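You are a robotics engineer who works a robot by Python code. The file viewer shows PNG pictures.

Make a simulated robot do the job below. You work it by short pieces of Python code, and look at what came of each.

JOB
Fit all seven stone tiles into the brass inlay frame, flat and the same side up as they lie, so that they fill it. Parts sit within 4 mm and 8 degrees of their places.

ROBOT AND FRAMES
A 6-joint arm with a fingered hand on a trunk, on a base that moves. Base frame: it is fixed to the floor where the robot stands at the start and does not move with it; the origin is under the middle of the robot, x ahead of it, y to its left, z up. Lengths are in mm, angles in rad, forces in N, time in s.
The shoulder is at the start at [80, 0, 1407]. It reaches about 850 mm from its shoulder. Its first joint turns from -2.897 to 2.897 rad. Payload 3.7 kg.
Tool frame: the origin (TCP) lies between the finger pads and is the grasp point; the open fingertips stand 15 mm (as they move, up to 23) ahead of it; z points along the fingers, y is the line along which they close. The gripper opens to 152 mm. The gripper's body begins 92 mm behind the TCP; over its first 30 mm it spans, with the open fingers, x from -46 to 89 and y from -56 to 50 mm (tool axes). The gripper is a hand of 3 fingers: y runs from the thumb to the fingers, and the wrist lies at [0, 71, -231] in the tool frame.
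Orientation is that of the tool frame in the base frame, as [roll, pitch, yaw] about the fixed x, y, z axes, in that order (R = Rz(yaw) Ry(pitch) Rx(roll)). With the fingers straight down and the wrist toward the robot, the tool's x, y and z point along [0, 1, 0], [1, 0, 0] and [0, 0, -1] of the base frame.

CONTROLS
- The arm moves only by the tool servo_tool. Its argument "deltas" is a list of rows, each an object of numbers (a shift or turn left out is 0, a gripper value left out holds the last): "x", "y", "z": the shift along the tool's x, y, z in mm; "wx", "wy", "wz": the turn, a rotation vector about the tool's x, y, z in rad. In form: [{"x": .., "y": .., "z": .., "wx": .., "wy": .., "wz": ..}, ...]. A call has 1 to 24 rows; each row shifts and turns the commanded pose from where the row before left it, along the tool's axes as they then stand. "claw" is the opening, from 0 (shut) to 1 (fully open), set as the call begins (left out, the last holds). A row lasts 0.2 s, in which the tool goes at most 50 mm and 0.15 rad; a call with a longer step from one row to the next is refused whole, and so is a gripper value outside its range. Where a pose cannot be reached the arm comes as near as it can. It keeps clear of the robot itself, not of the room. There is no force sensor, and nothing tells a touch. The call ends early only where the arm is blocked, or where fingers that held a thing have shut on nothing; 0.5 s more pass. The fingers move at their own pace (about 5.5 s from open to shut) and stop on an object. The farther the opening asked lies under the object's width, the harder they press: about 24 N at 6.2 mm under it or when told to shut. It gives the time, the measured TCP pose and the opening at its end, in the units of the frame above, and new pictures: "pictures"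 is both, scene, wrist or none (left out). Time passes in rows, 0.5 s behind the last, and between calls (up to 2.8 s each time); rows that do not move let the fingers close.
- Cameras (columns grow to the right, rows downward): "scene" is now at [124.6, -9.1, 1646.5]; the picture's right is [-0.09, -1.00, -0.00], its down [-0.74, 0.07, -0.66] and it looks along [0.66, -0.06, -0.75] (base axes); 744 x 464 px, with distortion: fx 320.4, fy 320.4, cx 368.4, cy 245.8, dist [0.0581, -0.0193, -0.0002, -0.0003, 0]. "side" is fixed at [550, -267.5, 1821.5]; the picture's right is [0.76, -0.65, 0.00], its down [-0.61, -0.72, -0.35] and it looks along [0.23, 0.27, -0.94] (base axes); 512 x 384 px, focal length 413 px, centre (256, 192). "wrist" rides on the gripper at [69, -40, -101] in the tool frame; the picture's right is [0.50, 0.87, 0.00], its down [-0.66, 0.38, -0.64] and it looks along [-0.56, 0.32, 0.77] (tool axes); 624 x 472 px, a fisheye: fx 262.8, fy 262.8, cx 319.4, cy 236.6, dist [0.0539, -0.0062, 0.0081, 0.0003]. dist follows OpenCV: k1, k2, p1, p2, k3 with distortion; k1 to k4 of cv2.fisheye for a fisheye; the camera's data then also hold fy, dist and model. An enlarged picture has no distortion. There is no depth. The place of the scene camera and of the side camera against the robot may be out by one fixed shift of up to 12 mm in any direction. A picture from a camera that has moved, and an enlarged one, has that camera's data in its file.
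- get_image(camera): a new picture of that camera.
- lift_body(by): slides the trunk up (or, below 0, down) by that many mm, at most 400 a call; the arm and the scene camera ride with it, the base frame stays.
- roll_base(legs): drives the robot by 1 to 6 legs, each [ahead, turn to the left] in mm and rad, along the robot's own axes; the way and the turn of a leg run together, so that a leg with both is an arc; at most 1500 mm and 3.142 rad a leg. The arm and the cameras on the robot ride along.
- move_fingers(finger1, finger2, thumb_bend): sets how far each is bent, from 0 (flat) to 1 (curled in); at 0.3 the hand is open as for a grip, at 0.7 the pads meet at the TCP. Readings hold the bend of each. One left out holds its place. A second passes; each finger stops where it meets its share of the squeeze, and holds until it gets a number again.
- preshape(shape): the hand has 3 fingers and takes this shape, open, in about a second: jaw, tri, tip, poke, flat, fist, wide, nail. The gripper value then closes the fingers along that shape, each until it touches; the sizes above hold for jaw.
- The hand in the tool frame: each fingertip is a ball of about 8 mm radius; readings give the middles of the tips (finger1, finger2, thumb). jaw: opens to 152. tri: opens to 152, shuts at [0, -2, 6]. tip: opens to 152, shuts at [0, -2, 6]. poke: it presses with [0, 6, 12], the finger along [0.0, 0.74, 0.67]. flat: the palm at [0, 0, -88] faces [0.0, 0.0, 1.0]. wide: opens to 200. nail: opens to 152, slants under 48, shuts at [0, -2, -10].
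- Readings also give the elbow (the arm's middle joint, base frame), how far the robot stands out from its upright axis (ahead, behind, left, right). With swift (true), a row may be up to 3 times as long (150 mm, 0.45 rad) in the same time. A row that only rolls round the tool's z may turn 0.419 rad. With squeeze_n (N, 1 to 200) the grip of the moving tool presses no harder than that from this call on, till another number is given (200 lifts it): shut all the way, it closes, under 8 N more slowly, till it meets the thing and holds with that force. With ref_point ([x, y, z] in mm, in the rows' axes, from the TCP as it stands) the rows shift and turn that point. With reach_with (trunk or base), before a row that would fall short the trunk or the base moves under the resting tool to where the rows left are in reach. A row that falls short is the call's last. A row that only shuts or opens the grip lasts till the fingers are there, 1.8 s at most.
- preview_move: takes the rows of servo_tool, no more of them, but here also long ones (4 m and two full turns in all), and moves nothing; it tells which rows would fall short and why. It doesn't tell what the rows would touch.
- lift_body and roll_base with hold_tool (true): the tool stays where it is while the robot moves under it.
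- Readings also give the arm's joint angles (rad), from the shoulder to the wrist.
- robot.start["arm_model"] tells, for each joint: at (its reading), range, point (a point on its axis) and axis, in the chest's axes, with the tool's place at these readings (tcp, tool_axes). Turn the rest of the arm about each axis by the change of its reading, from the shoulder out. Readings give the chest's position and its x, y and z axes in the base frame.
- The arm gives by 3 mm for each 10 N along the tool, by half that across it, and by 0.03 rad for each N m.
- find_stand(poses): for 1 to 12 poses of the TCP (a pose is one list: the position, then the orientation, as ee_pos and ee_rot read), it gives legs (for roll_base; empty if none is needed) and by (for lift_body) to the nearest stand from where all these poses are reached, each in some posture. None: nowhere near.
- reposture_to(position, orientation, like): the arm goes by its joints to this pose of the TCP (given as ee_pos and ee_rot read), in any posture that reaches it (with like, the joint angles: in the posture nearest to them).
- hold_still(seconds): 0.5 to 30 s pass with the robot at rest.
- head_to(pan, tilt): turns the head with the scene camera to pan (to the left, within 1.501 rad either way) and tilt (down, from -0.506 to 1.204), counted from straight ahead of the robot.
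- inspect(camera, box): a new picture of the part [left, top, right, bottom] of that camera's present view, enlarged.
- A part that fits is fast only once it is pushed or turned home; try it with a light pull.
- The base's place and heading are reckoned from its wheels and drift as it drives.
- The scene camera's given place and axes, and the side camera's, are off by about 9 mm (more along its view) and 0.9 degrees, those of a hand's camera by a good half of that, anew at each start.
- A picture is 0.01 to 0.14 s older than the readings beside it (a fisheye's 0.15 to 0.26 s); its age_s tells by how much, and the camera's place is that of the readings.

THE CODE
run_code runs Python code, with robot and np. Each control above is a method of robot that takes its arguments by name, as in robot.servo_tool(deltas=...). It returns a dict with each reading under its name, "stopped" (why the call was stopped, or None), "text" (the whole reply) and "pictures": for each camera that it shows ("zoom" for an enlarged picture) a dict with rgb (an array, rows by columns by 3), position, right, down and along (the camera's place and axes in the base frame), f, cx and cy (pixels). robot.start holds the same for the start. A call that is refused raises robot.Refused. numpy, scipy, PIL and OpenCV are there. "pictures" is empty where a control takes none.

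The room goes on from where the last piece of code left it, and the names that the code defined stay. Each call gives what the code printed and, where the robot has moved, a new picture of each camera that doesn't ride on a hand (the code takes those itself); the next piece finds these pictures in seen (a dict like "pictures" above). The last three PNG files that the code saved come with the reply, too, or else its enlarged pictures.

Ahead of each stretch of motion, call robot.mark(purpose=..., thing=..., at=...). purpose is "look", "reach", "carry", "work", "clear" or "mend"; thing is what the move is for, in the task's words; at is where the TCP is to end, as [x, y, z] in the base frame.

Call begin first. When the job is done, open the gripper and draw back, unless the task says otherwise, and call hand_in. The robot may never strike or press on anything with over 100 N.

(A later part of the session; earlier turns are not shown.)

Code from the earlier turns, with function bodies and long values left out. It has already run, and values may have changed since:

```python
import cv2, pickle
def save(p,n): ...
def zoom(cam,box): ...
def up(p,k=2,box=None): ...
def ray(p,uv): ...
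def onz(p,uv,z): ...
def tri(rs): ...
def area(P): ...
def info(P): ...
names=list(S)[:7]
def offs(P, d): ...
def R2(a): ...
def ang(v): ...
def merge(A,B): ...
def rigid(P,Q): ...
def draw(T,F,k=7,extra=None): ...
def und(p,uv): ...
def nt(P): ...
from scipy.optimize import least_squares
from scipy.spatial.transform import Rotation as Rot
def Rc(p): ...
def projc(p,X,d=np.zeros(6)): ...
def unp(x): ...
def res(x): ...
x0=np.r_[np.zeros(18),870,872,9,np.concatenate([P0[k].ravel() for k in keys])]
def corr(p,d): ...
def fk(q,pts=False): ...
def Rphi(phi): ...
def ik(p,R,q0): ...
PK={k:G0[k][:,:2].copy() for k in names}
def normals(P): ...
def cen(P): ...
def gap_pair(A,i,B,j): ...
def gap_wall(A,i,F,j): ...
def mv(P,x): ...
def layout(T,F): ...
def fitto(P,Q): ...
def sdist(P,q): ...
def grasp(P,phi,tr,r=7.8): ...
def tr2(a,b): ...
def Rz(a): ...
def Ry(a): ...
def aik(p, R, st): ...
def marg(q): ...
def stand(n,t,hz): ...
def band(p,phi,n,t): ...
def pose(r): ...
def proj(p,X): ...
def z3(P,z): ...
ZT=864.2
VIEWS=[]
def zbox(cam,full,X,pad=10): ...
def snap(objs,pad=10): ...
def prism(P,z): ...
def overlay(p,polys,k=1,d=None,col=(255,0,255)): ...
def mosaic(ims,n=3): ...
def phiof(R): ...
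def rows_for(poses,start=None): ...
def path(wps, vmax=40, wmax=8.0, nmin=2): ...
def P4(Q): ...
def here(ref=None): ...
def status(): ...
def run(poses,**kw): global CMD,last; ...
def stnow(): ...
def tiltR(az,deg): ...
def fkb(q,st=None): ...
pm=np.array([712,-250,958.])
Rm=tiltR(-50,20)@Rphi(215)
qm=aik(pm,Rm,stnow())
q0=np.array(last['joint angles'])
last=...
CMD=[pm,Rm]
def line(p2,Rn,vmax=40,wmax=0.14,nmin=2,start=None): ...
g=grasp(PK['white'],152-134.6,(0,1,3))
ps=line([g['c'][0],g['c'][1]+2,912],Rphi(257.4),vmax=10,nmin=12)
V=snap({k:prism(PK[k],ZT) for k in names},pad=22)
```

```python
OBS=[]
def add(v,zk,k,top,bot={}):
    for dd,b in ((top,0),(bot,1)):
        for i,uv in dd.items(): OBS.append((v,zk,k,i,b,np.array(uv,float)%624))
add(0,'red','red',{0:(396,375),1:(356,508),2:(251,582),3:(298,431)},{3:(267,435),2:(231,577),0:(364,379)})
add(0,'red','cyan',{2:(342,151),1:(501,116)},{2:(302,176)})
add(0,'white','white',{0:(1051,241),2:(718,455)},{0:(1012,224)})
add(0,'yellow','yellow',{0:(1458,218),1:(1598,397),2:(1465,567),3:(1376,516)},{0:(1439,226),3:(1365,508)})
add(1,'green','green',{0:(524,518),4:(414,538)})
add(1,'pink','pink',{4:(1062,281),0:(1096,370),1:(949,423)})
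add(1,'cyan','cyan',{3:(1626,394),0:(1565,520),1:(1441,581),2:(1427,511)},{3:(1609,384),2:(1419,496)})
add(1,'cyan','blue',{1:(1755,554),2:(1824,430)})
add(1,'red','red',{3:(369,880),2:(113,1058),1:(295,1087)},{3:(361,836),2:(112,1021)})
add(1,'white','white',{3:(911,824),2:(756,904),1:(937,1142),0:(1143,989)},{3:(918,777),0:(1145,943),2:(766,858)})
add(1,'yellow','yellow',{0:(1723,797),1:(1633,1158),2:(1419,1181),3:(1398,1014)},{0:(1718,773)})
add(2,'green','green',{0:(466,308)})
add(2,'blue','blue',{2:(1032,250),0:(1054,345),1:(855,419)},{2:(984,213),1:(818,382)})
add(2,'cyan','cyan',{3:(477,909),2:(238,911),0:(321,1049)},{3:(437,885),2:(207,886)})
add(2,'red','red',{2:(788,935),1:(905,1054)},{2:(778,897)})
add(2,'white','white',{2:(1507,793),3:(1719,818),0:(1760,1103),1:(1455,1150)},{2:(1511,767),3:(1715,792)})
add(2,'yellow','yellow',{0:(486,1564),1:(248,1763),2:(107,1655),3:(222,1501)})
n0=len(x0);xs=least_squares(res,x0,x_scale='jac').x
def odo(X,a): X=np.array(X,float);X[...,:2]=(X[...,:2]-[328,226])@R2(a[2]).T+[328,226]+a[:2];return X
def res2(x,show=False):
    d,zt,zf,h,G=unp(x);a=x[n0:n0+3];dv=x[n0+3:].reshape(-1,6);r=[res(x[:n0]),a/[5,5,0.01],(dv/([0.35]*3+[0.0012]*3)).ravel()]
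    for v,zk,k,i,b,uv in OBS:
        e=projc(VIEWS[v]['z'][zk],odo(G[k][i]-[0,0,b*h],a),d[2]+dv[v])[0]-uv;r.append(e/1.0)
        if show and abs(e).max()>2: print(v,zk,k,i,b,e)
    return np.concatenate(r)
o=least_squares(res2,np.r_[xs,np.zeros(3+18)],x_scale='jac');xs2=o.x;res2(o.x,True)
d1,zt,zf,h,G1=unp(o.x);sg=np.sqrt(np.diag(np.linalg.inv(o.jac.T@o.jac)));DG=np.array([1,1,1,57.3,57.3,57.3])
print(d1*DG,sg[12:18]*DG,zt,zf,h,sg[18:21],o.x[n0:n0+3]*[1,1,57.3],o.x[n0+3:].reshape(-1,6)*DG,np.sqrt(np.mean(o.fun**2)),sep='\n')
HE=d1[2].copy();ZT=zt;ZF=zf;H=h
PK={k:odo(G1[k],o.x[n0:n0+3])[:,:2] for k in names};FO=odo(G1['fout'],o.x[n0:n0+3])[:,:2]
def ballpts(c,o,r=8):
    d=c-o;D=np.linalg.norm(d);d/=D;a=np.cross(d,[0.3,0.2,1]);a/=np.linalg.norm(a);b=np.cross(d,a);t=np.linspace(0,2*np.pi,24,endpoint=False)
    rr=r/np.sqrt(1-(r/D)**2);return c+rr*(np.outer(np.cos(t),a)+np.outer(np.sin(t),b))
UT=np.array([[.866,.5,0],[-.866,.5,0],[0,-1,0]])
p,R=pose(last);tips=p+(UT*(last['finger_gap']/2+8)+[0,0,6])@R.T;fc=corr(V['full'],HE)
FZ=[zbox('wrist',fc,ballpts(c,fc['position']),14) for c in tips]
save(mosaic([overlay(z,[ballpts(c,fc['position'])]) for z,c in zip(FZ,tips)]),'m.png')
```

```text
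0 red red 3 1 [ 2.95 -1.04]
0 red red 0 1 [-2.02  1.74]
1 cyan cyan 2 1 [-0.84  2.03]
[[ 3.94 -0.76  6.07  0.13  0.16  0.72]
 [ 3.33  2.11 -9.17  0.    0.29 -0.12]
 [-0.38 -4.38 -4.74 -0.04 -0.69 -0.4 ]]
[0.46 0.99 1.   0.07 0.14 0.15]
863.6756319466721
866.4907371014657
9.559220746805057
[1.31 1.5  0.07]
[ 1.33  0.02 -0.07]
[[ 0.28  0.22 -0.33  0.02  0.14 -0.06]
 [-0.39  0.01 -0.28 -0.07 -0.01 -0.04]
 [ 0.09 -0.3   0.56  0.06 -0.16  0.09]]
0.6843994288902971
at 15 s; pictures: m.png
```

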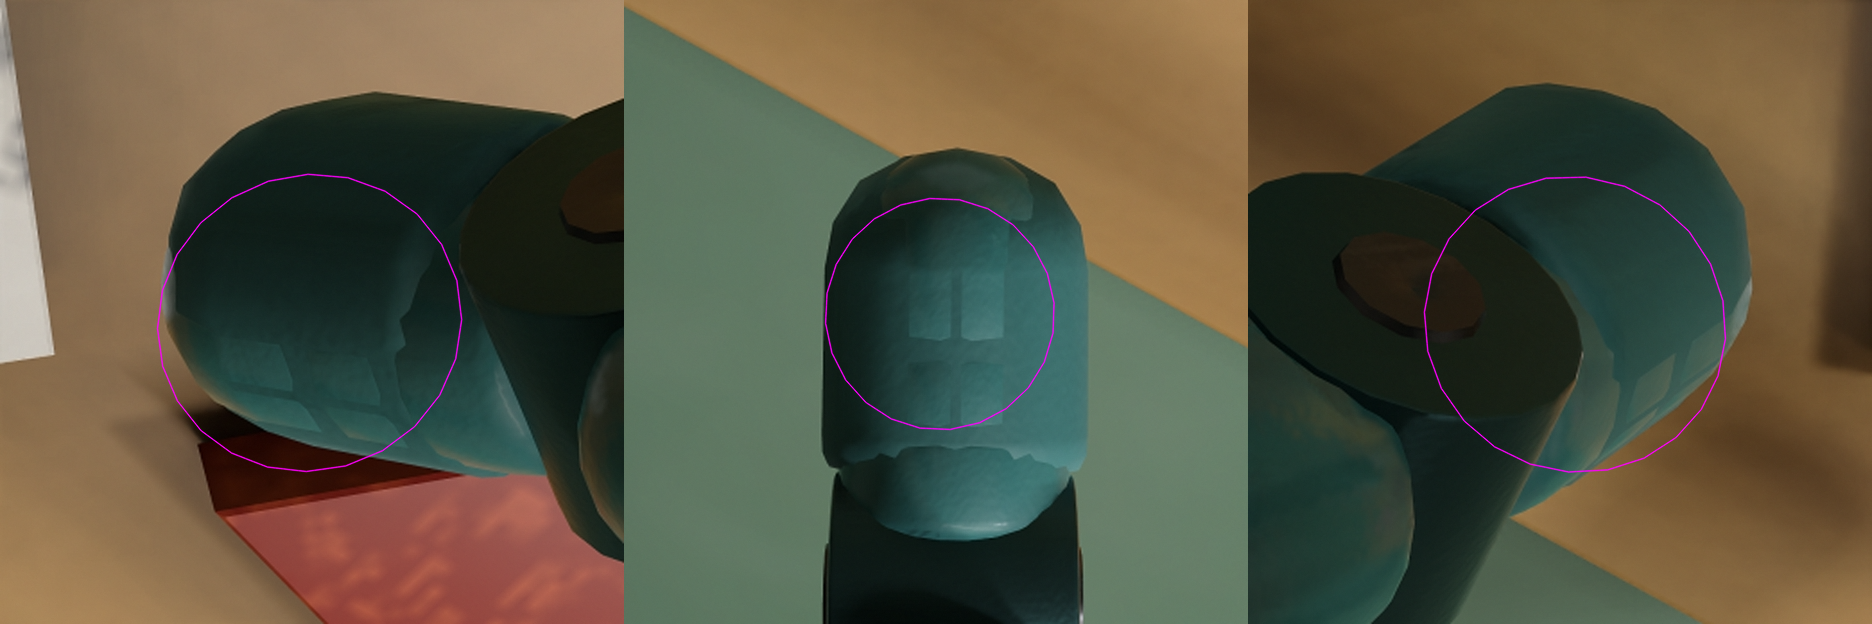

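```python
def gam(im,g=0.5): return np.uint8(255*(im/255.)**g)
SIL=[np.array(a,float)%624 for a in ([(375,93),(283,109),(240,131),(184,185),(169,240),(166,290),(168,327),(183,363),(218,402),(262,429),(321,448),(400,463),(470,104),(560,114)],
[(957,148),(905,157),(860,179),(833,222),(825,270),(822,360),(822,450),(1003,156),(1055,183),(1080,224),(1087,265),(1088,360),(1086,450)],
[(1368,173),(1440,129),(1506,88),(1547,83),(1602,91),(1657,109),(1707,148),(1744,208),(1752,280),(1746,320),(1715,365),(1650,420)])]
pF,RF=pose(last)
def capres(he,f):
    rho,z,sl,r=f;out=[]
    for i in range(3):
        o_,d_=ray(corr(FZ[i],he),SIL[i]);o_=RF.T@(o_-pF);d_=d_@RF
        c=UT[i]*rho+[0,0,z];ax=UT[i]*np.sin(sl)-np.array([0,0,np.cos(sl)]);X=c+np.outer(np.linspace(0,25,251),ax)
        out.append(np.linalg.norm(np.cross((X-o_)[None],d_[:,None]),axis=2).min(1)-r)
    return np.concatenate(out)
def res3(x): return np.r_[res2(x[:-4]),capres(x[12:18],x[-4:])/0.3]
o3=least_squares(res3,np.r_[xs2,37,7,0.3,9],x_scale='jac');sg=np.sqrt(np.diag(np.linalg.inv(o3.jac.T@o3.jac)))
print(o3.x[12:18]*DG,sg[12:18]*DG,o3.x[18:21],sg[18:21],o3.x[-4:],sg[-4:],capres(o3.x[12:18],o3.x[-4:]),o3.x[n0+3:-4].reshape(-1,6)*DG,o3.cost,o.cost,sep='\n')
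cl=cv2.createCLAHE(6,(3,3));save(np.hstack([cl.apply(z['rgb'][:,:,1].copy()) for z in FZ]),'m.png')
hz=zoom('scene',[440,235,530,305]);save(gam(up(hz),0.6),'hz.png')
```

```text
[-1.13 -4.23 -5.06 -0.05 -0.78 -0.27]
[0.24 0.94 0.98 0.07 0.09 0.07]
[863.71 866.54   9.58]
[1.29 1.49 0.07]
[38.5  10.71  0.53  9.5 ]
[0.2  1.47 0.02 0.08]
[-0.21 -0.53 -0.43 -0.   -0.21 -0.08  0.31  0.47  0.49  0.53  0.14 -0.84  0.38  0.94 -0.25 -0.17  0.31  0.13 -0.13 -0.07 -0.22 -0.16  0.36  0.26
  0.02 -0.04 -0.28 -1.66 -0.44  0.79  0.6   0.22  0.23  0.17  0.13 -0.08 -0.03 -0.45 -0.24]
[[ 0.54  0.37 -0.16 -0.    0.15 -0.05]
 [-0.2  -0.04 -0.19 -0.07 -0.02 -0.07]
 [ 0.26 -0.6   0.32  0.09 -0.14  0.08]]
137.7165670987408
90.16749631608273
(462, 744, 3) {'position': array([ 440.9,  175.2, 1509.2]), 'right': array([-0.43, -0.91, -0.  ]), 'down': array([-0.68,  0.32, -0.66]), 'along': array([ 0.6 , -0.28, -0.75]), 'f': 2123.4, 'cx': -393.0, 'cy': 71.3, 'age_s': 0.038}
at 15 s; pictures: m.png, hz.png
```

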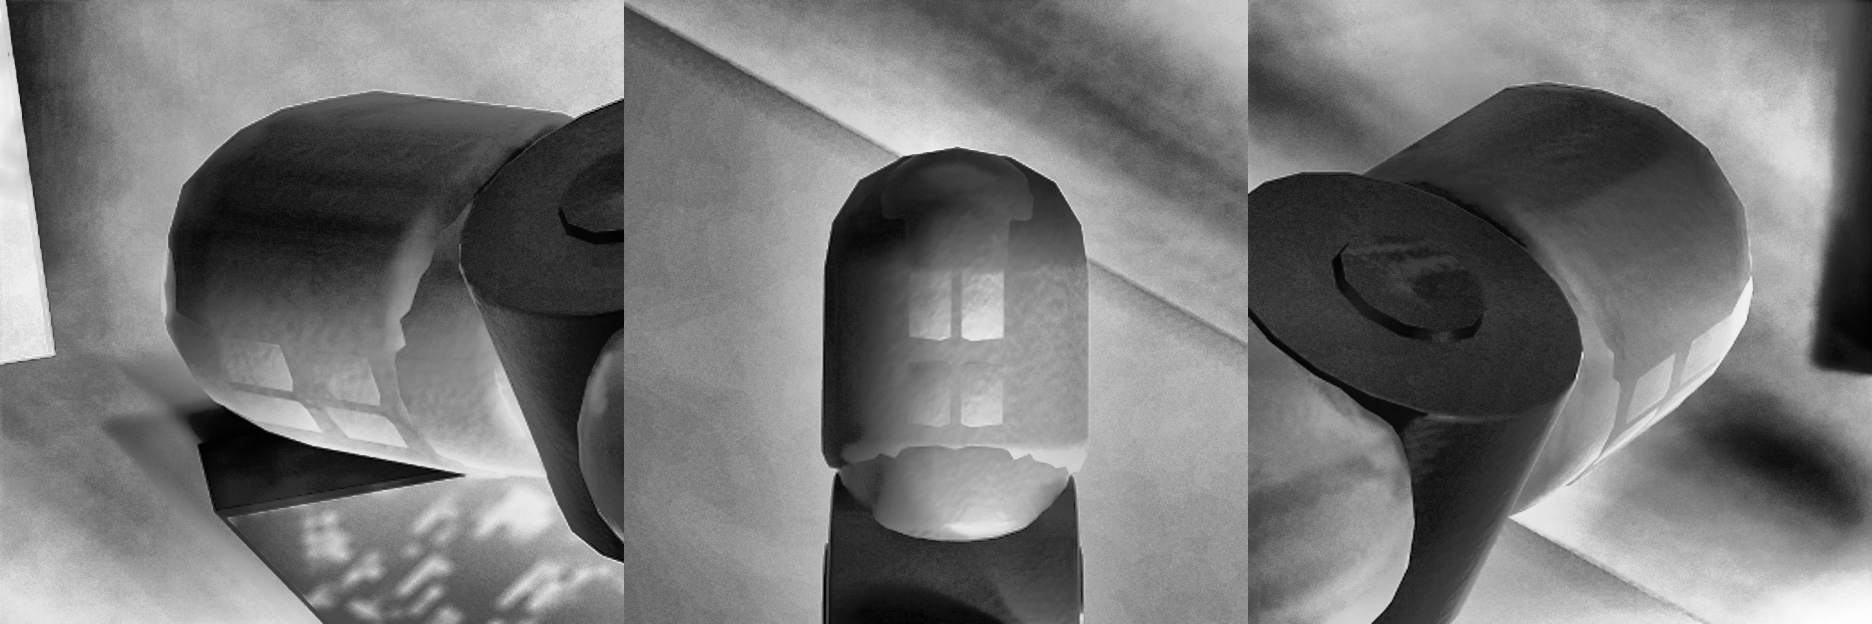

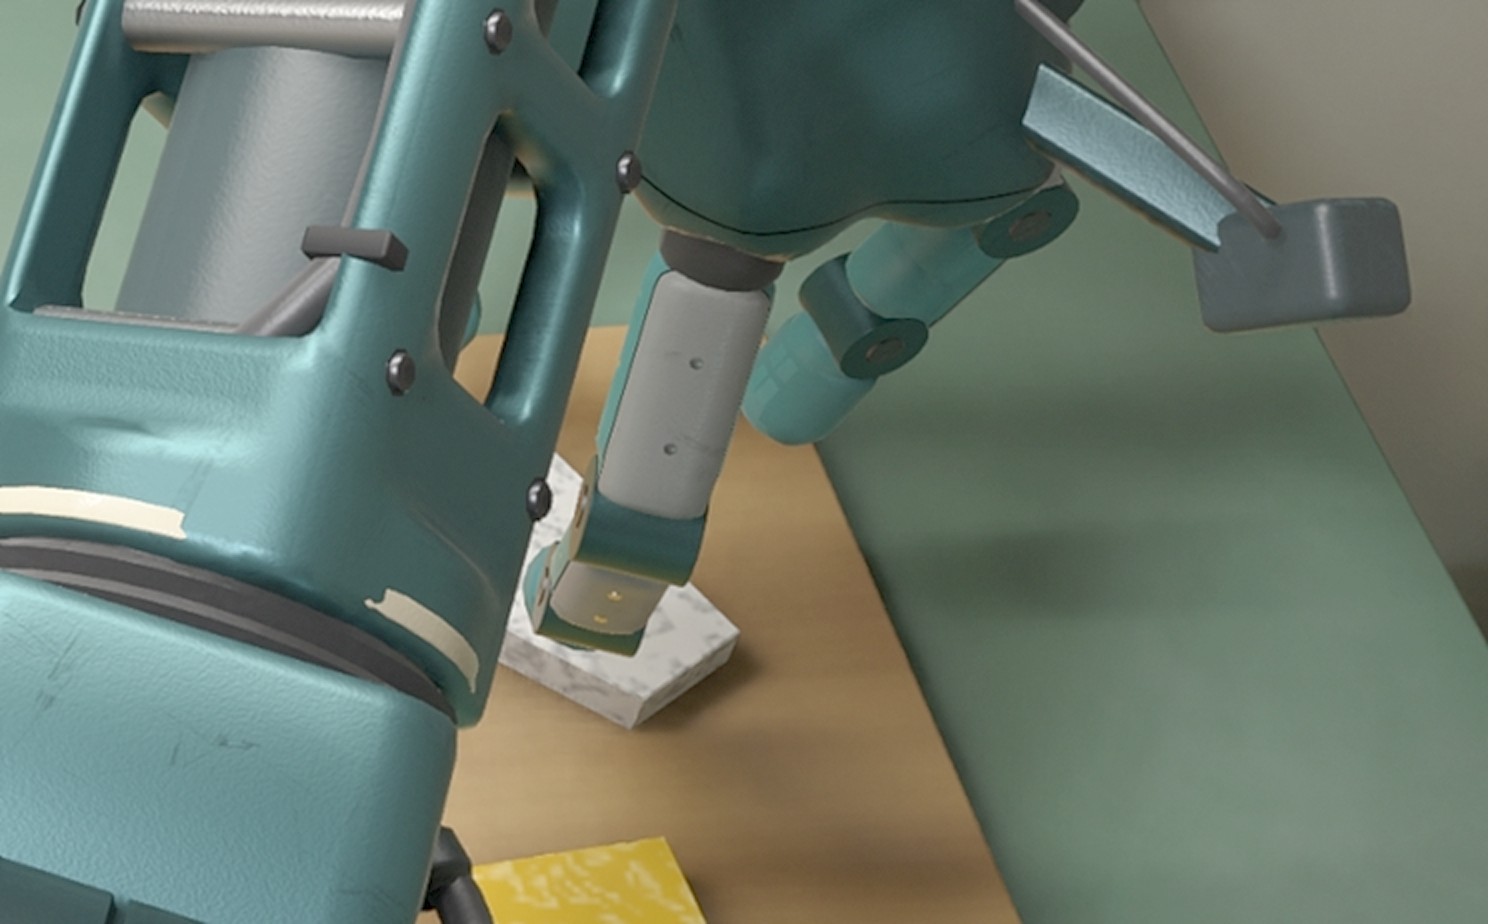

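```python
SIL0=[np.array(a_,float)%624 for a_ in ([(1607,331),(1556,269),(1535,261),(1498,259),(1460,264),(1424,282),(1395,303),(1380,338),(1378,362),(1383,388),(1405,425)],
[(936,193),(915,196),(900,205),(877,218),(865,243),(862,290),(955,196),(970,206),(993,218),(1006,243),(1009,290)],
[(248,308),(305,243),(328,237),(363,237),(400,243),(437,262),(465,284),(480,320),(482,345),(476,373),(450,413)])]
base=robot.start['pictures']['wrist']
def mk(f,cx,cy): return dict(position=base['position'],right=base['right'],down=base['down'],along=base['along'],f=f,cx=cx,cy=cy)
FZ0=[mk(1022.1,-456.5,696.6),mk(1529.0,295.2,-185.3),mk(1078.4,1052.0,709.0)]
for VV in [dict(full=base,r=robot.start)]+VIEWS:
    p_,R_=pose(VV['r']);print(R_.T@(VV['full']['position']-p_),np.round((R_.T@Rc(VV['full'])).ravel()*100,2))
def capres2(he,f,FZ,SIL,ps):
    rho,z,sl,r=f;out=[];pF,RF=ps
    for i in range(3):
        o_,d_=ray(corr(FZ[i],he),SIL[i]);o_=RF.T@(o_-pF);d_=d_@RF
        c=UT[i]*rho+[0,0,z];ax=UT[i]*np.sin(sl)-np.array([0,0,np.cos(sl)]);X=c+np.outer(np.linspace(0,25,251),ax)
        out.append(np.linalg.norm(np.cross((X-o_)[None],d_[:,None]),axis=2).min(1)-r)
    return np.concatenate(out)
oo=least_squares(lambda f:capres2(o3.x[12:18],f,FZ0,SIL0,pose(robot.start)),[85,8,0.1,9]);print(oo.x,oo.fun)
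# screw caps in the full pictures (2x), thumb and finger1
def tool_ray(VV,uv,he):
    p_,R_=pose(VV['r']);q=corr(VV['full'],he);o_,d_=ray(q,und(q,np.array(uv)/2));return R_.T@(o_-p_),d_@R_
for VV,th_,f1 in ((VIEWS[0],[(295,444),(325,327)],[(1003,452),(970,334)]),(VIEWS[2],[(339,445),(477,390)],[(945,453),(840,374)])):
    for uv,i,sg_ in ((th_,2,1),(f1,0,-1)):
        o_,d_=tool_ray(VV,uv,o3.x[12:18]);lat=np.cross([0,0,1],UT[i]);lat*=np.sign(lat@o_)
        X=o_+d_*((10-o_@lat)/(d_@lat))[:,None];print(i,X@UT[i],X[:,2],np.linalg.norm(X[0]-X[1]))
```

```text
[  69.76  -40.51 -101.86] [ 50.18 -66.35 -55.49  86.5   38.47  32.22  -0.04 -64.17  76.7 ]
[  67.63  -39.55 -101.78] [ 49.92 -66.3  -55.79  86.65  38.1   32.25  -0.12 -64.44  76.47]
[  69.55  -39.81 -101.66] [ 50.03 -66.16 -55.85  86.58  38.35  32.13   0.16 -64.43  76.48]
[  69.64  -39.27 -102.08] [ 50.15 -66.25 -55.65  86.52  38.29  32.39  -0.15 -64.38  76.52]
[86.61 11.92 -0.15  9.62] [-1.04 -0.35 -0.52 -0.76 -0.37 -0.02  0.8   0.69  0.63  0.67  0.52  0.09  0.44  0.42  1.4   1.37  1.06 -0.26 -0.98 -0.59 -0.98 -1.42  0.56  1.08
  0.67  0.09 -0.03 -0.18  0.1  -0.42 -0.69 -0.81 -1.15]
2 [69.15 80.25] [-47.02 -16.01] 32.93435901426285
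0 [67.2  77.76] [-47.19 -15.96] 32.97101457298629
2 [63.3  46.38] [-41.81 -11.99] 34.28886001951401
0 [61.43 52.51] [-41.96  -9.58] 33.582254522487254
at 15 s; pictures: none, as the robot has not moved
```

```python
from scipy.ndimage import map_coordinates, gaussian_filter1d
xs3=o3.x;d1,ZT,ZF,H,G1=unp(xs3);HE=d1[2].copy()
PK={k:odo(G1[k],xs3[n0:n0+3])[:,:2] for k in names};FO=odo(G1['fout'],xs3[n0:n0+3])[:,:2]
SH={k:PK[k]-cen(PK[k]) for k in names}          # tile shape in its own frame; top at z=0
def T6(x): return Rot.from_rotvec([x[3],x[4],0]).as_matrix()@Rz(x[5]),np.array(x[:3])
def ap(x,X): R,t=T6(x);return np.atleast_2d(X)@R.T+t
POS={k:np.r_[cen(PK[k]),ZT,0,0,0] for k in names}
def tile_edges(k,x,cam):
    P=SH[k];n,u,L=normals(P);R,t=T6(x);c=R.T@(cam-t);vis=[n[i]@(c[:2]-P[i])>0.08*np.linalg.norm(c) for i in range(len(P))];E=[]
    for i in range(len(P)):
        j=(i+1)%len(P);E.append((np.r_[P[i],0],np.r_[P[j],0],('t',i,vis[i])))
        if vis[i]: E.append((np.r_[P[i],-H],np.r_[P[j],-H],('b',i,True)))
        if vis[i] or vis[i-1]: E.append((np.r_[P[i],0],np.r_[P[i],-H],('v',i,True)))
    return E
def finger_occ(V,cam,X,mar=2.0):
    p,R=pose(V['r']);o_=R.T@(cam-p);Xt=(X-p)@R;D=Xt-o_;Ln=np.linalg.norm(D,axis=1);D/=Ln[:,None];occ=np.zeros(len(X),bool)
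    for i in range(3):
        rho=np.array(V['r']['fingertips'][i])@UT[i];kn=62+(rho-37)*(0.3 if rho<37 else 0.13)
        ch=np.array([(40,-95),(kn,-42),(rho+13,-11),(rho+1.5,10)])
        pts=np.concatenate([np.linspace(ch[j],ch[j+1],12) for j in range(3)]);Cc=np.outer(pts[:,0],UT[i])+np.outer(pts[:,1],[0,0,1])-o_
        rad=np.r_[np.full(12,12),np.linspace(13,11.5,12),np.linspace(11.5,9.3,12)]+mar
        s=np.minimum(D@Cc.T,Ln[:,None]);dist=np.linalg.norm(Cc[None]-s[:,:,None]*D[:,None],axis=2);occ|=(dist<rad).any(1)
    return occ
def prism_occ(P,x,zlo,zhi,cam,X,mar=0.4):
    R,t=T6(x);c=R.T@(cam-t);Y=(X-t)@R;n,u,L=normals(P);N=np.r_[np.c_[n,np.zeros(len(n))],[[0,0,1],[0,0,-1]]];b=np.r_[(n*P).sum(1),zhi,-zlo]+mar
    num=b-N@c;den=(Y-c)@N.T
    with np.errstate(divide='ignore',invalid='ignore'): s=num/den
    lo=np.where(den<0,s,0).max(1);hi=np.minimum(np.where(den>0,s,9).min(1),1-1.0/np.linalg.norm(Y-c,axis=1))
    return lo<hi
def measure(p,q,E,x,occ,rmm,chunk=7,sig=1.3,thr=1.2):
    if 'lin' not in p: p['lin']=np.sqrt(p['rgb'].astype(np.float32)+6)*16
    im=p['lin'];out=[];Hh,Ww=im.shape[:2]
    for A,B,tag in E:
        L=np.linalg.norm(B-A)
        if L<4: continue
        m=max(1,int(round((L-2)/chunk)));bs=np.linspace(1/L,1-1/L,m+1)
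        for a,b in zip(bs[:-1],bs[1:]):
            ss=np.linspace(a,b,16);Xm=A+np.outer(ss,B-A);X=ap(x,Xm)
            if ((X-q['position'])@q['along']).min()<10: continue
            uv=proj(q,X);ok=(uv[:,0]>8)&(uv[:,1]>8)&(uv[:,0]<Ww-8)&(uv[:,1]<Hh-8)
            if ok.sum()<7: continue
            ok&=~occ(X)
            if ok.sum()<7: continue
            tv=uv[-1]-uv[0]
            if np.linalg.norm(tv)<5: continue
            tv/=np.linalg.norm(tv);nv=np.array([-tv[1],tv[0]]);c=X[ok].mean(0);e=np.cross(X[-1]-X[0],c-q['position']);e/=np.linalg.norm(e)
            u0=proj(q,c)[0];sc_=abs((proj(q,c+e*0.1)[0]-u0)@nv)*10;rp=max(2.5,rmm*sc_);sg_=max(sig,0.0)
            t=np.arange(-np.ceil(rp+4),np.ceil(rp+4)+.1,0.5);G_=uv[ok][:,None]+t[None,:,None]*nv-0.5
            pr=np.stack([map_coordinates(im[:,:,ch],[G_[...,1],G_[...,0]],order=1,mode='nearest').mean(0) for ch in range(3)],1)
            g=np.linalg.norm(gaussian_filter1d(pr,sg_*2,axis=0,order=1),axis=1)*2
            pk=[i for i in range(1,len(t)-1) if g[i]>=g[i-1] and g[i]>g[i+1] and abs(t[i])<=rp and g[i]>thr]
            if not pk: continue
            i=max(pk,key=lambda i:g[i]*np.exp(-0.7*(t[i]/rp)**2));dt=0.25*(g[i-1]-g[i+1])/(g[i-1]-2*g[i]+g[i+1])
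            out.append(dict(X=Xm[ok].mean(0),s=ss[ok].mean(),uv=u0+nv*(t[i]+dt),n=nv,sc=sc_,w=min(1,g[i]/6),tag=tag,q=q,p=p))
    return out
def resid(M,x): return np.array([(proj(m['q'],ap(x,m['X']))[0]-m['uv'])@m['n']/m['sc'] for m in M])
def fit(V,pics,edges,x,sig,others=(),rs=(2,1,0.5,0.35),he=None,fing=True):
    x=np.array(x,float);xp=x.copy();sig=np.array(sig,float);he=HE if he is None else he
    for rmm in rs:
        M=[]
        for p in pics:
            q=corr(p,he);cam=q['position']
            def occ(X):
                o_=finger_occ(V,cam,X) if fing else np.zeros(len(X),bool)
                for P_,x_,lo,hi in others: o_|=prism_occ(P_,x_,lo,hi,cam,X)
                return o_
            M+=measure(p,q,edges(x,cam),x,occ,rmm)
        if len(M)<4: print('few edges');return x,M,None
        w=np.array([m['w'] for m in M])
        for it in range(2):
            r0=resid(M,x);J=np.stack([(resid(M,x+np.eye(6)[i]*1e-4)-r0)/1e-4 for i in range(6)],1);dx=np.zeros(6)
            for j in range(12):
                r=r0+J@dx;ww=w/(1+(r/max(0.12,rmm*(1.0 if j<2 and it==0 else 0.25)))**2)/0.1**2
                A=(J.T*ww)@J+np.diag(1/sig**2);dx=np.linalg.solve(A,-(J.T*ww)@r0-(x-xp)/sig**2)
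            x=x+dx
    r=resid(M,x)
    for m,e in zip(M,r): m['r']=e
    return x,M,dict(n=len(M),med=round(float(np.median(abs(r))),3),sd=np.sqrt(np.diag(np.linalg.inv(A)))*DG)
def show(p,items,k=1,g=0.7,he=None):
    q=corr(p,HE if he is None else he);im=gam(up(p,k),g).copy()
    for E,x,M in items:
        for A,B,tag in E(x,q['position']):
            X=ap(x,np.linspace(A,B,5))
            if ((X-q['position'])@q['along']).min()>10: cv2.polylines(im,[np.int32((proj(q,X)*k-0.5)*16)],False,(255,0,255),1,cv2.LINE_AA,4)
        for m in M:
            if m['p'] is p: cv2.circle(im,tuple(map(int,(m['uv']*k-0.5)*16)),32,(0,255,0) if abs(m.get('r',0))<0.25 else (255,0,0),-1,cv2.LINE_AA,4)
    return im
TE=lambda k:(lambda x,cam:tile_edges(k,x,cam))
FLAT=[5,5,3,0.002,0.002,0.1]
ims=[]
for v,k in ((2,'white'),(2,'yellow'),(1,'white'),(1,'yellow'),(0,'yellow'),(1,'red')):
    x,M,s=fit(VIEWS[v],[VIEWS[v]['z'][k]],TE(k),POS[k],FLAT);print(v,k,(x-POS[k])*DG,s);ims.append(show(VIEWS[v]['z'][k],[(TE(k),x,M)]))
save(mosaic(ims[:3]),'m.png')
```

```text
2 white [ 0.1   0.1   1.6  -0.01 -0.    0.02] {'n': 27, 'med': 0.023, 'sd': array([0.08, 0.04, 0.18, 0.11, 0.11, 0.1 ])}
2 yellow [ 0.09 -0.06  1.09  0.01  0.02  0.18] {'n': 28, 'med': 0.025, 'sd': array([0.03, 0.08, 0.18, 0.11, 0.11, 0.11])}
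1 white [-0.05  0.39  0.03 -0.02 -0.08 -0.13] {'n': 34, 'med': 0.023, 'sd': array([0.14, 0.08, 0.18, 0.09, 0.1 , 0.1 ])}
1 yellow [ 0.01  0.31  0.15  0.01 -0.04  0.06] {'n': 32, 'med': 0.028, 'sd': array([0.07, 0.04, 0.2 , 0.11, 0.11, 0.09])}
0 yellow [-0.87 -0.02 -0.68 -0.01  0.04 -0.08] {'n': 32, 'med': 0.074, 'sd': array([0.08, 0.04, 0.19, 0.11, 0.11, 0.11])}
1 red [-0.41  0.32  0.47  0.02 -0.04 -0.12] {'n': 24, 'med': 0.049, 'sd': array([0.28, 0.05, 0.31, 0.11, 0.11, 0.17])}
at 15 s; pictures: m.png
```

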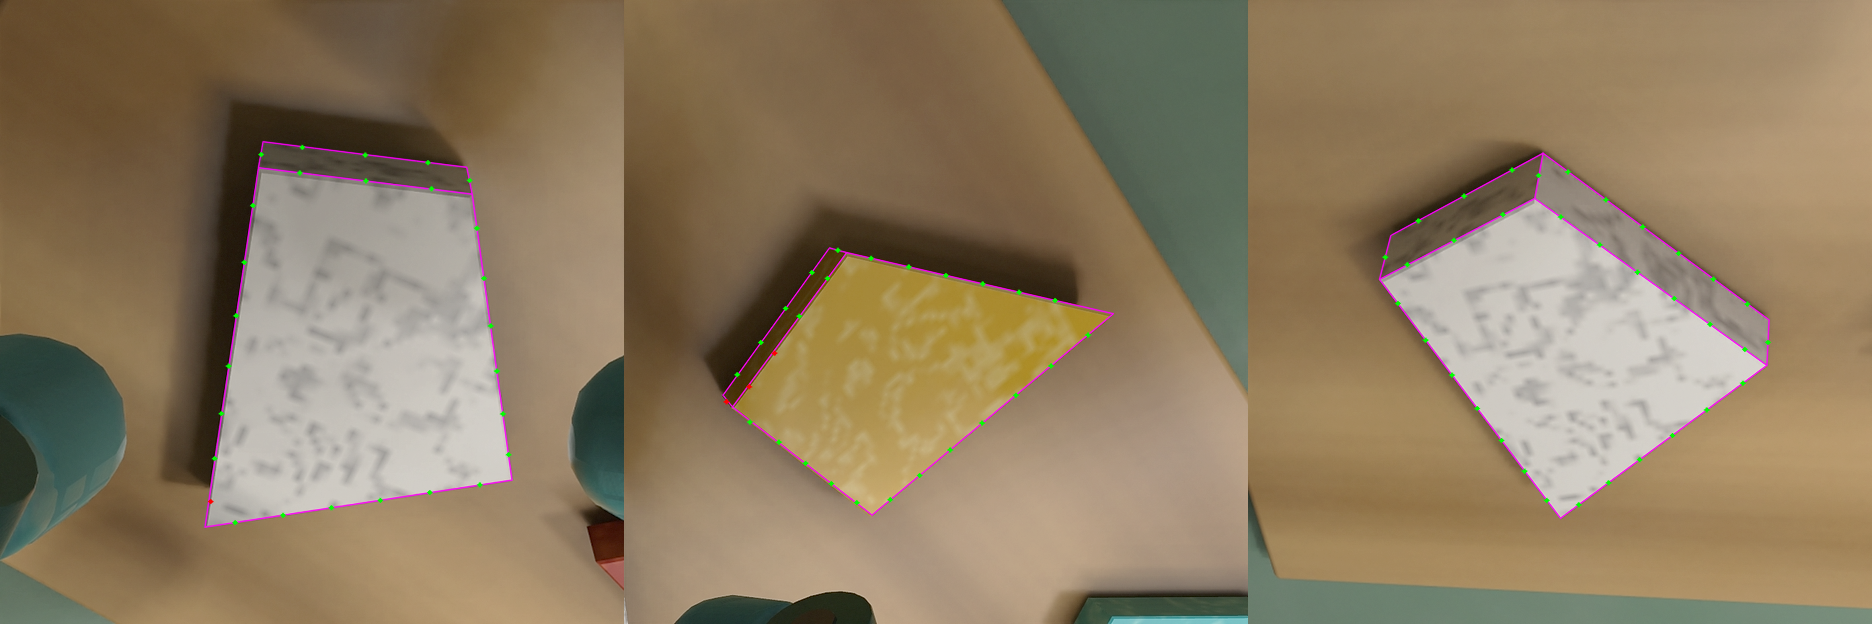

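```python
MP=np.array([69.28,-40,-101.4]);s4,c4=np.sin(np.radians(40)),np.cos(np.radians(40))
MR=np.c_[[.5,.8660254,0],[-.8660254*c4,.5*c4,-s4],[-.8660254*s4,.5*s4,c4]]
def setcam(p,ps):
    if 'raw' not in p: p['raw']=(np.array(p['position']),Rc(p))
    p['position']=ps[0]+ps[1]@MP;p['right'],p['down'],p['along']=(ps[1]@MR).T;return p
def avgpose(V):
    p,R=pose(V['r']);cp,cR=V['full'].get('raw',(V['full']['position'],Rc(V['full'])));R_=cR@MR.T;Ra=Rot.from_matrix([R,R_]).mean().as_matrix()
    return (p+cp-R_@MP)/2,Ra
for VV in VIEWS:
    VV['ps']=avgpose(VV)
    for p_ in [VV['full'],*VV['z'].values()]: setcam(p_,VV['ps'])
I0=(np.zeros(3),np.eye(3))
for p_ in FZ+FZ0: setcam(p_,I0)
def res3(x): return np.r_[res2(x[:-8]),capres2(x[12:18],x[-4:],FZ,SIL,I0)/0.6,capres2(x[12:18],x[-8:-4],FZ0,SIL0,I0)/1.0]
o3=least_squares(res3,np.r_[xs2,86,10,-0.1,9,37,7,0.3,9],x_scale='jac');sg=np.sqrt(np.diag(np.linalg.inv(o3.jac.T@o3.jac)))
print(o3.x[12:18]*DG,sg[12:18]*DG,o3.x[18:21],o3.x[-8:],o3.x[n0+3:-8].reshape(-1,6)*DG,sep='\n')
xs3=o3.x;d1,ZT,ZF,H,G1=unp(xs3);HE=d1[2].copy()
PK={k:odo(G1[k],xs3[n0:n0+3])[:,:2] for k in names};FO=odo(G1['fout'],xs3[n0:n0+3])[:,:2]
SH={k:PK[k]-cen(PK[k]) for k in names};POS={k:np.r_[cen(PK[k]),ZT,0,0,0] for k in names}
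x,M,s=fit(VIEWS[2],[VIEWS[2]['z']['white']],TE('white'),POS['white'],FLAT);print(x,s,VIEWS[2]['ps'][0]-CMD[0])
print([robot.get_image(camera='wrist')['pictures']['wrist']['position'] for i in range(2)])
for VV in VIEWS: 
    c=VV['r']['chest position'];print(VV['ps'][0]-fkb(np.array(VV['r']['joint angles']),[c[0],c[1],-0.3454,c[2]])[0])
```

```text
[-0.36 -3.09 -5.24 -0.09 -0.65 -0.43]
[0.28 0.95 0.98 0.07 0.1  0.09]
[864.31 867.15   9.59]
[84.99  9.14 -0.15  9.42 38.2   9.79  0.53  9.42]
[[ 0.39  0.38 -0.23  0.    0.13 -0.03]
 [-0.27 -0.15 -0.2  -0.07 -0.03 -0.06]
 [ 0.21 -0.33  0.38  0.06 -0.11  0.08]]
[ 748.03 -261.22  865.75   -0.     -0.      0.  ] {'n': 29, 'med': 0.024, 'sd': array([0.08, 0.04, 0.17, 0.11, 0.1 , 0.1 ])} [ 0.78 -0.38  0.49]
[array([ 678.2, -283.2, 1014.4]), array([ 678.2, -283.2, 1014.4])]
[-1.76 -1.45 -0.71]
[-1.05 -1.08 -1.69]
[-0.2  -1.01  0.51]
at 15 s; pictures: none, as the robot has not moved
```

```python
def snap(objs,pad=10):
    full=robot.get_image(camera='wrist')['pictures']['wrist'];V=dict(full=full,r=dict(last),z={})
    V['avg']=avgpose(V);V['ps']=(CMD[0].copy(),V['avg'][1]);V['cmdR']=CMD[1].copy();setcam(full,V['ps']);fc=corr(full,HE)
    V['r']['ee_pos']=V['ps'][0];V['r']['ee_rot']=Rot.from_matrix(V['ps'][1]).as_euler('xyz')
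    for k,X in objs.items():
        p=zbox('wrist',fc,X,pad)
        if p is not None: V['z'][k]=setcam(p,V['ps'])
    VIEWS.append(V);return V
def poly(k,x): return ap(x,z3(SH[k],0))
def pr3(k,x): return ap(x,prism(SH[k],0))
xw=x.copy();xw[:3]-=VIEWS[2]['ps'][0]-CMD[0]
g=grasp(poly('white',xw)[:,:2],17.4,(0,1,3),8.3);print(g)
run(P4(path([here(257),[*g['c'],886,257.4],[*g['c'],873.5,257.4]],vmax=9)),claw=49/152)
V=snap({'white':pr3('white',xw),'yellow':pr3('yellow',POS['yellow'])},pad=34)
x,M,s=fit(V,[V['z']['white']],TE('white'),xw,FLAT);print(x*DG,s,V['avg'][0]-CMD[0])
save(show(V['z']['white'],[(TE('white'),x,M)],2),'m.png')
```

```text
{'c': array([ 748.76, -259.47]), 'rho': np.float64(28.134412324304193), 'B': array([[ 775.61, -251.06],
       [ 742.62, -286.93],
       [ 728.05, -240.43]]), 'mar': array([21.95, 17.04, 14.19]), 'dev': array([ 11.02,  19.33, -17.88]), 'phi': 17.4, 'tr': (0, 1, 3)}
t 16.4 stop None p [ 749.1 -260.2  874. ] phi -102.70 err [ 0.34 -0.73  0.5 ] [-0.23 -0.07 -0.1 ] 
  gap 49.2 [0.57, 0.57, 0.57] [[28.0, 16.1, 6.2], [-28.2, 15.7, 6.0], [-0.5, -32.1, 5.9]] 
  q [0.475, 0.808, 0.0, 1.068, -0.565, -1.45, -2.227] chest [327.8, 226.3, 1269.6]
[ 746.76 -260.04  861.78   -0.03   -0.04   -0.53] {'n': 29, 'med': 0.024, 'sd': array([0.09, 0.04, 0.15, 0.11, 0.1 , 0.1 ])} [ 0.33 -0.19  0.77]
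at 16 s; pictures: scene, side, m.png
```

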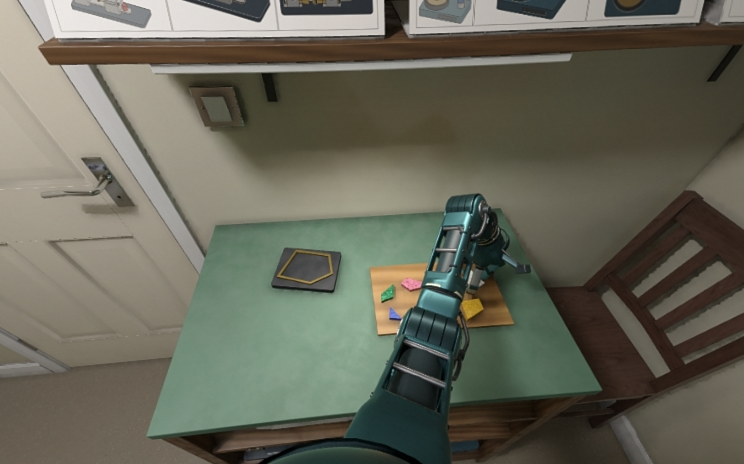

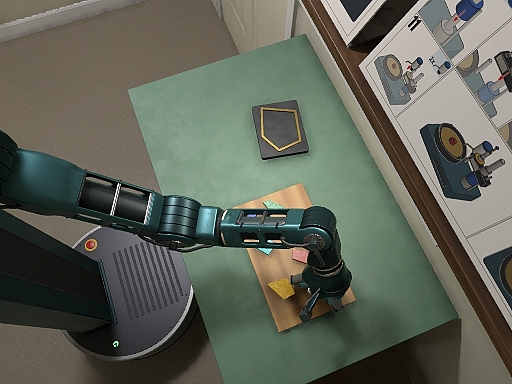

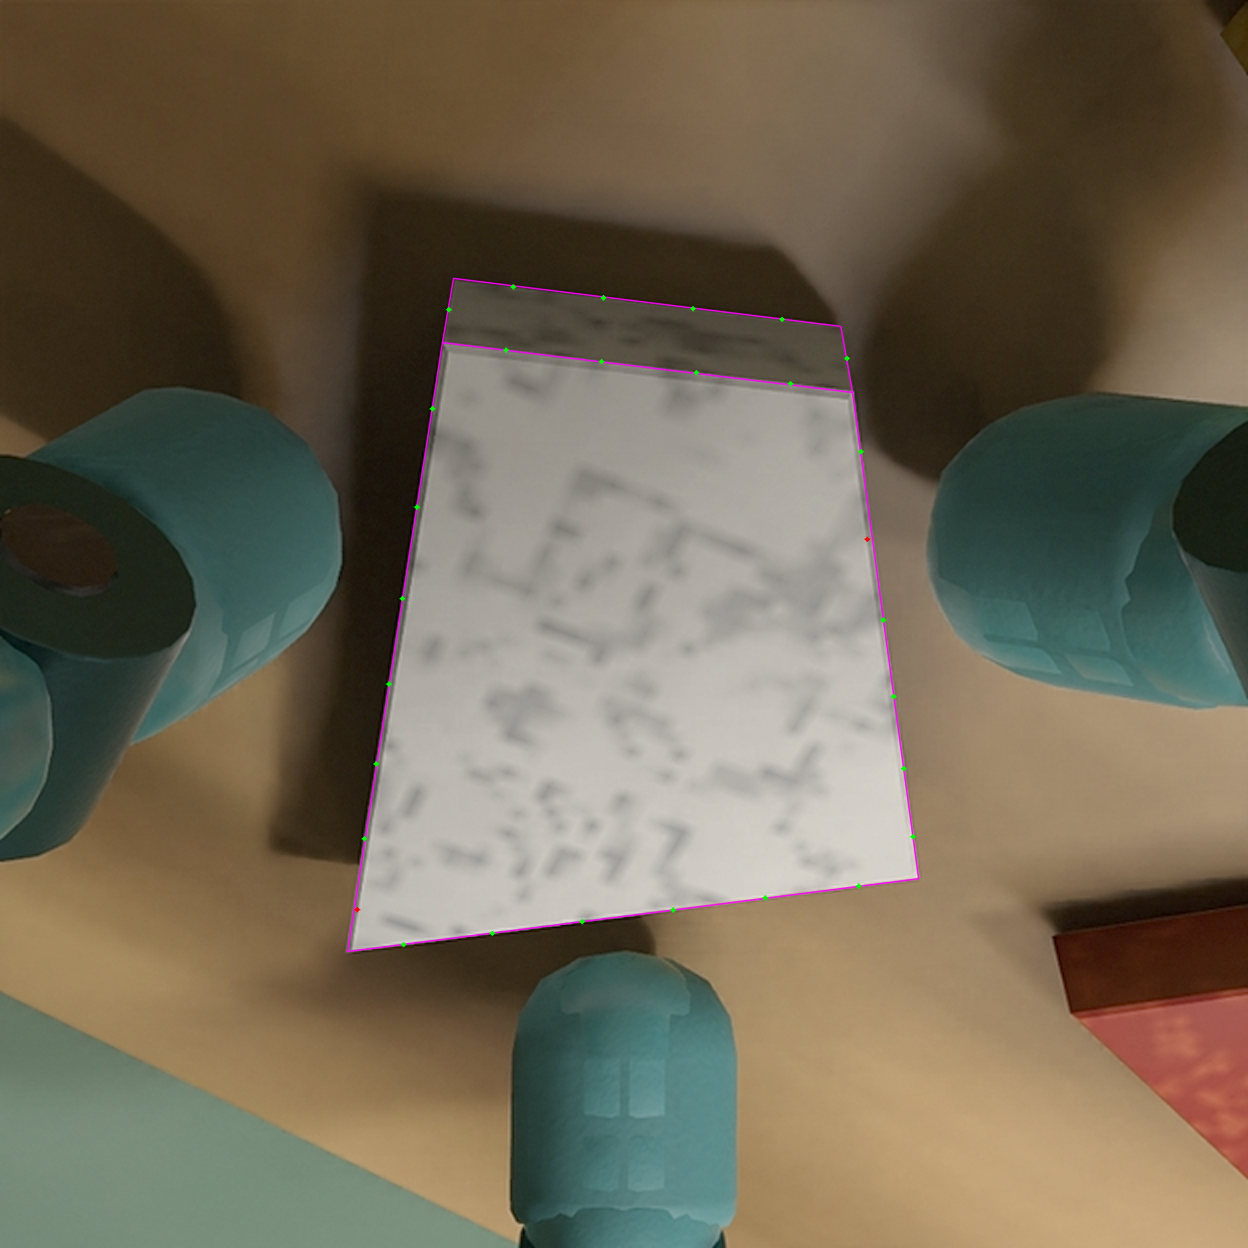

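```python
V=snap({'white':pr3('white',xw),'yellow':pr3('yellow',POS['yellow'])},pad=34)
x,M,s=fit(V,[V['z']['white']],TE('white'),xw,FLAT);print(x*DG,s,V['avg'][0]-CMD[0],V['full']['age_s'],VIEWS[-2]['full']['age_s'],V['full']['raw'][0],VIEWS[-2]['full']['raw'][0])
print(robot.get_image(camera='wrist')['text'])
save(show(V['z']['white'],[(TE('white'),x,M)],1),'m.png')
```

```text
[ 746.76 -260.04  861.78   -0.03   -0.04   -0.53] {'n': 29, 'med': 0.026, 'sd': array([0.09, 0.04, 0.15, 0.11, 0.1 , 0.1 ])} [ 0.33 -0.19  0.77] 0.215 0.215 [ 672.7 -282.7  976. ] [ 672.7 -282.7  976. ]
taken
at 16 s; pictures: m.png
```

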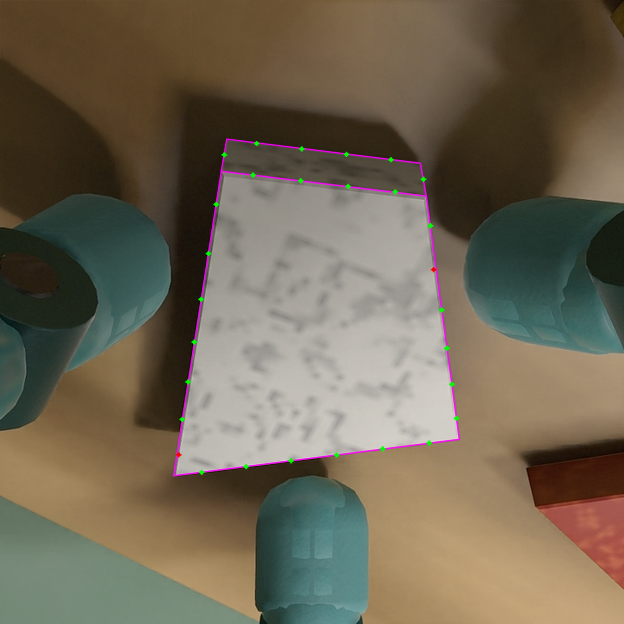

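```python
def settle(s=0.5):
    global last
    last=robot.hold_still(seconds=s);status()
settle()
V=snap({'white':pr3('white',xw),'yellow':pr3('yellow',POS['yellow'])},pad=34)
x,M,s=fit(V,[V['z']['white']],TE('white'),xw,FLAT);print(x*DG,s,V['avg'][0]-CMD[0],V['full']['age_s'],V['full']['raw'][0])
save(show(V['z']['white'],[(TE('white'),x,M)],1),'m.png')
```

```text
t 16.9 stop None p [ 749.1 -260.1  874. ] phi -102.70 err [ 0.34 -0.63  0.5 ] [-0.23 -0.07 -0.1 ] 
  gap 49.2 [0.57, 0.57, 0.57] [[28.0, 16.1, 6.2], [-28.2, 15.7, 6.0], [-0.5, -32.1, 5.9]] 
  q [0.475, 0.806, 0.0, 1.068, -0.565, -1.45, -2.227] chest [327.8, 226.3, 1269.5]
[ 746.8  -260.12  865.     -0.03   -0.03   -0.52] {'n': 29, 'med': 0.021, 'sd': array([0.09, 0.04, 0.14, 0.11, 0.1 , 0.11])} [ 0.33 -0.13  0.77] 0.224 [ 672.7 -282.7  976. ]
at 17 s; pictures: scene, side, m.png
```

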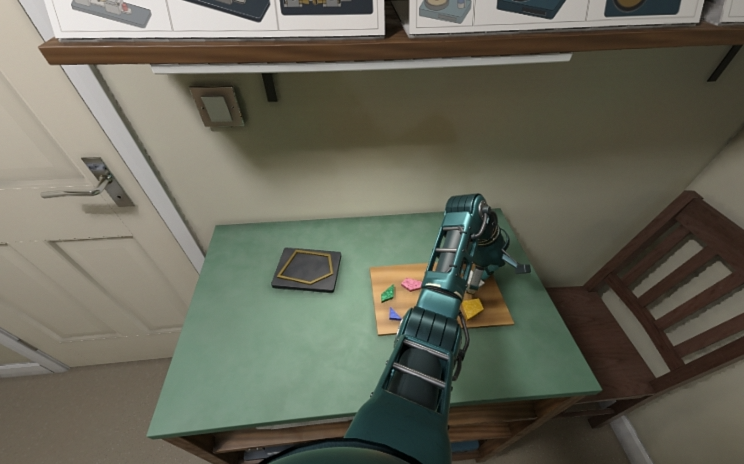

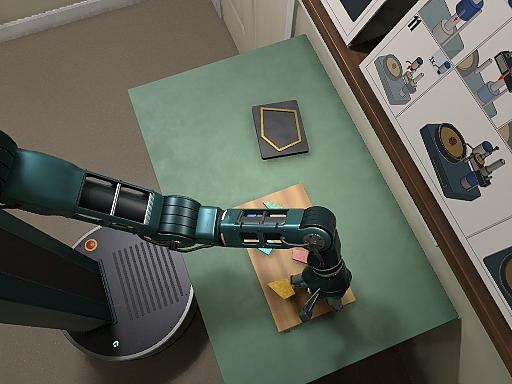

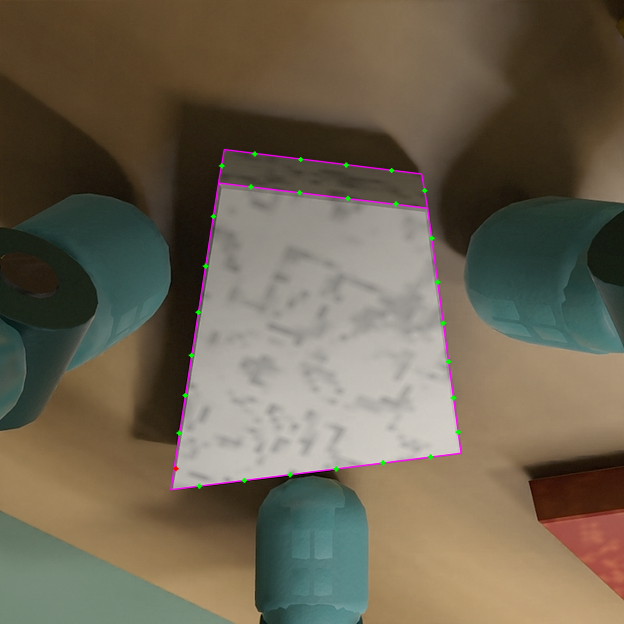

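```python
VIEWS=VIEWS[:3]
V=snap({k:pr3(k,POS[k]) for k in names},pad=16)
EM=[]
def collect(v,ks,ims=None):
    for k in ks:
        VV=VIEWS[v]
        if k not in VV['z']: continue
        x,M,s=fit(VV,[VV['z'][k]],TE(k),POS[k],[3,3,1,0.005,0.005,0.02],others=[(SH[m],POS[m],-H,0.4) for m in names if m!=k])
        if s is None or s['n']<8: continue
        print(v,k,(x-POS[k])*DG,s['n'],s['med'])
        if ims is not None: ims.append(show(VV['z'][k],[(TE(k),x,M)]))
        M=[m for m in M if abs(m['r'])<0.3]
        EM.append(dict(v=v,k=k,p=VV['z'][k],i=np.array([m['tag'][1] for m in M]),ty=np.array([m['tag'][0] for m in M]),s=np.array([m['s'] for m in M]),uv=np.array([m['uv'] for m in M]),n=np.array([m['n'] for m in M]),sc=np.array([m['sc'] for m in M])))
ims=[]
collect(0,['yellow','red']);collect(1,['yellow','red','white','cyan','pink']);collect(2,['yellow','white','cyan','blue']);collect(3,names,ims)
save(mosaic(ims),'m.png')
def emres(e,Gk,h,d):
    A=Gk[e['i']];B=Gk[(e['i']+1)%len(Gk)];v=e['ty']=='v';X=A+(B-A)*np.where(v,0,e['s'])[:,None];X[:,2]-=np.where(v,e['s'],e['ty']=='b')*h
    return ((projc(e['p'],X,d)-e['uv'])*e['n']).sum(1)/e['sc']
def reld(pa,pb):  # camera offset that turns tool pose pa into pb
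    Ra=pa[1]@MR;Rb=pb[1]@MR;return np.r_[Ra.T@(pb[0]+pb[1]@MP-pa[0]-pa[1]@MP),Rot.from_matrix(Ra.T@Rb).as_rotvec()]
LAG={2:reld(ps[-1],ps[-2]),1:reld(fkb(qm),fkb(qm+(q0-qm)*0.01))}
def res4(x):
    d,zt,zf,h,G=unp(x);a=x[n0:n0+3];fp=x[n0+3:n0+11];lg=x[n0+11:n0+13];dv=x[n0+13:].reshape(-1,6)
    r=[res(x[:n0]),a/[5,5,0.01],(dv/([0.4]*3+[0.001]*3)).ravel(),(lg-[0,0.5])/[0.3,0.4]]
    D_=dv+d[2];D_[1]+=LAG[1]*lg[0];D_[2]+=LAG[2]*lg[1];Go={k:odo(G[k],a) for k in G}
    for v,zk,k,i,b,uv in OBS: r.append((projc(VIEWS[v]['z'][zk],Go[k][i]-[0,0,b*h],D_[v])[0]-uv)/2.0)
    for e in EM:
        z=emres(e,Go[e['k']],h,D_[e['v']])/0.07;r.append(z/(1+z*z/4)**0.25)
    r+=[capres2(d[2],fp[4:],FZ,SIL,I0)/0.7,capres2(d[2],fp[:4],FZ0,SIL0,I0)/1.2]
    return np.concatenate(r)
x4=np.r_[xs3[:n0+3],xs3[-8:],0,0.5]
def BA():
    global x4,HE,ZT,ZF,H,PK,FO,d1
    xi=np.r_[x4,np.zeros(n0+13+6*(max(e['v'] for e in EM)+1)-len(x4))]
    o=least_squares(res4,xi,x_scale='jac',max_nfev=15);x4=o.x;sg=np.sqrt(np.diag(np.linalg.inv(o.jac.T@o.jac)))
    print(x4[12:18]*DG,sg[12:18]*DG,x4[18:21],x4[n0:n0+3],x4[n0+3:n0+13],x4[n0+13:].reshape(-1,6)*DG,sep='\n')
    d1,ZT,ZF,H,G1=unp(x4);HE=d1[2].copy();PK={k:odo(G1[k],x4[n0:n0+3])[:,:2] for k in names};FO=odo(G1['fout'],x4[n0:n0+3])[:,:2]
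BA()
SH={k:PK[k]-cen(PK[k]) for k in names};POS={k:np.r_[cen(PK[k]),ZT,0,0,0] for k in names}
x,M,s=fit(V,[V['z']['white']],TE('white'),POS['white'],FLAT);print(x*DG,s,info(SH['white']))
```

```text
0 yellow [-0.7  -0.03 -0.66 -0.06  0.19 -0.04] 32 0.068
0 red [-0.93 -0.32 -0.19 -0.07  0.39 -0.41] 27 0.036
1 yellow [ 0.1   0.37  0.22  0.01 -0.13  0.06] 32 0.034
1 red [-0.12  0.38  0.28  0.04 -0.17 -0.16] 24 0.04
1 white [ 0.14  0.39 -0.04 -0.03 -0.17 -0.08] 36 0.018
1 cyan [ 0.54  0.4   0.04 -0.19  0.02 -0.04] 28 0.033
few edges
2 yellow [-0.2  -0.12  0.85  0.02  0.07  0.17] 28 0.022
2 white [-0.17 -0.01  1.37 -0.05 -0.06 -0.  ] 29 0.022
2 cyan [-0.25 -0.16  0.95  0.25 -0.11  0.2 ] 22 0.021
2 blue [-0.6  -0.9   1.43  0.22 -0.1  -0.03] 20 0.034
3 blue [ 0.02 -0.19  1.1   0.29 -0.09 -0.46] 20 0.026
few edges
3 cyan [-0.28  0.73  0.78  0.32 -0.16 -0.24] 23 0.036
3 red [-1.77  0.17  1.5   0.11 -0.06 -0.49] 14 0.011
3 white [-1.46  1.07  0.78 -0.07 -0.06 -0.53] 28 0.022
3 yellow [-0.96  1.63  0.14  0.28 -0.05 -0.43] 28 0.045
[-0.65 -2.14 -6.76 -0.09 -0.56 -0.47]
[0.25 0.97 1.02 0.04 0.08 0.08]
[866.8  869.65   9.54]
[ 2.49  1.75 -0.01]
[85.24  7.68 -0.15  9.45 38.31  8.34  0.53  9.45  0.16  0.21]
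[[ 0.22  0.36 -0.51  0.01  0.02  0.05]
 [-0.26  0.1  -0.58 -0.09 -0.11  0.02]
 [ 0.51 -0.68  0.54  0.06  0.05  0.07]
 [-0.7   0.35  0.2   0.01  0.04 -0.14]]
[ 746.58 -260.3   866.87    0.      0.     -0.19] {'n': 26, 'med': 0.017, 'sd': array([0.09, 0.04, 0.14, 0.11, 0.1 , 0.1 ])} (array([46.28, 54.46, 26.48, 42.53]), array([ 89.05,  68.08,  94.34, 108.53]))
at 17 s; pictures: m.png
```

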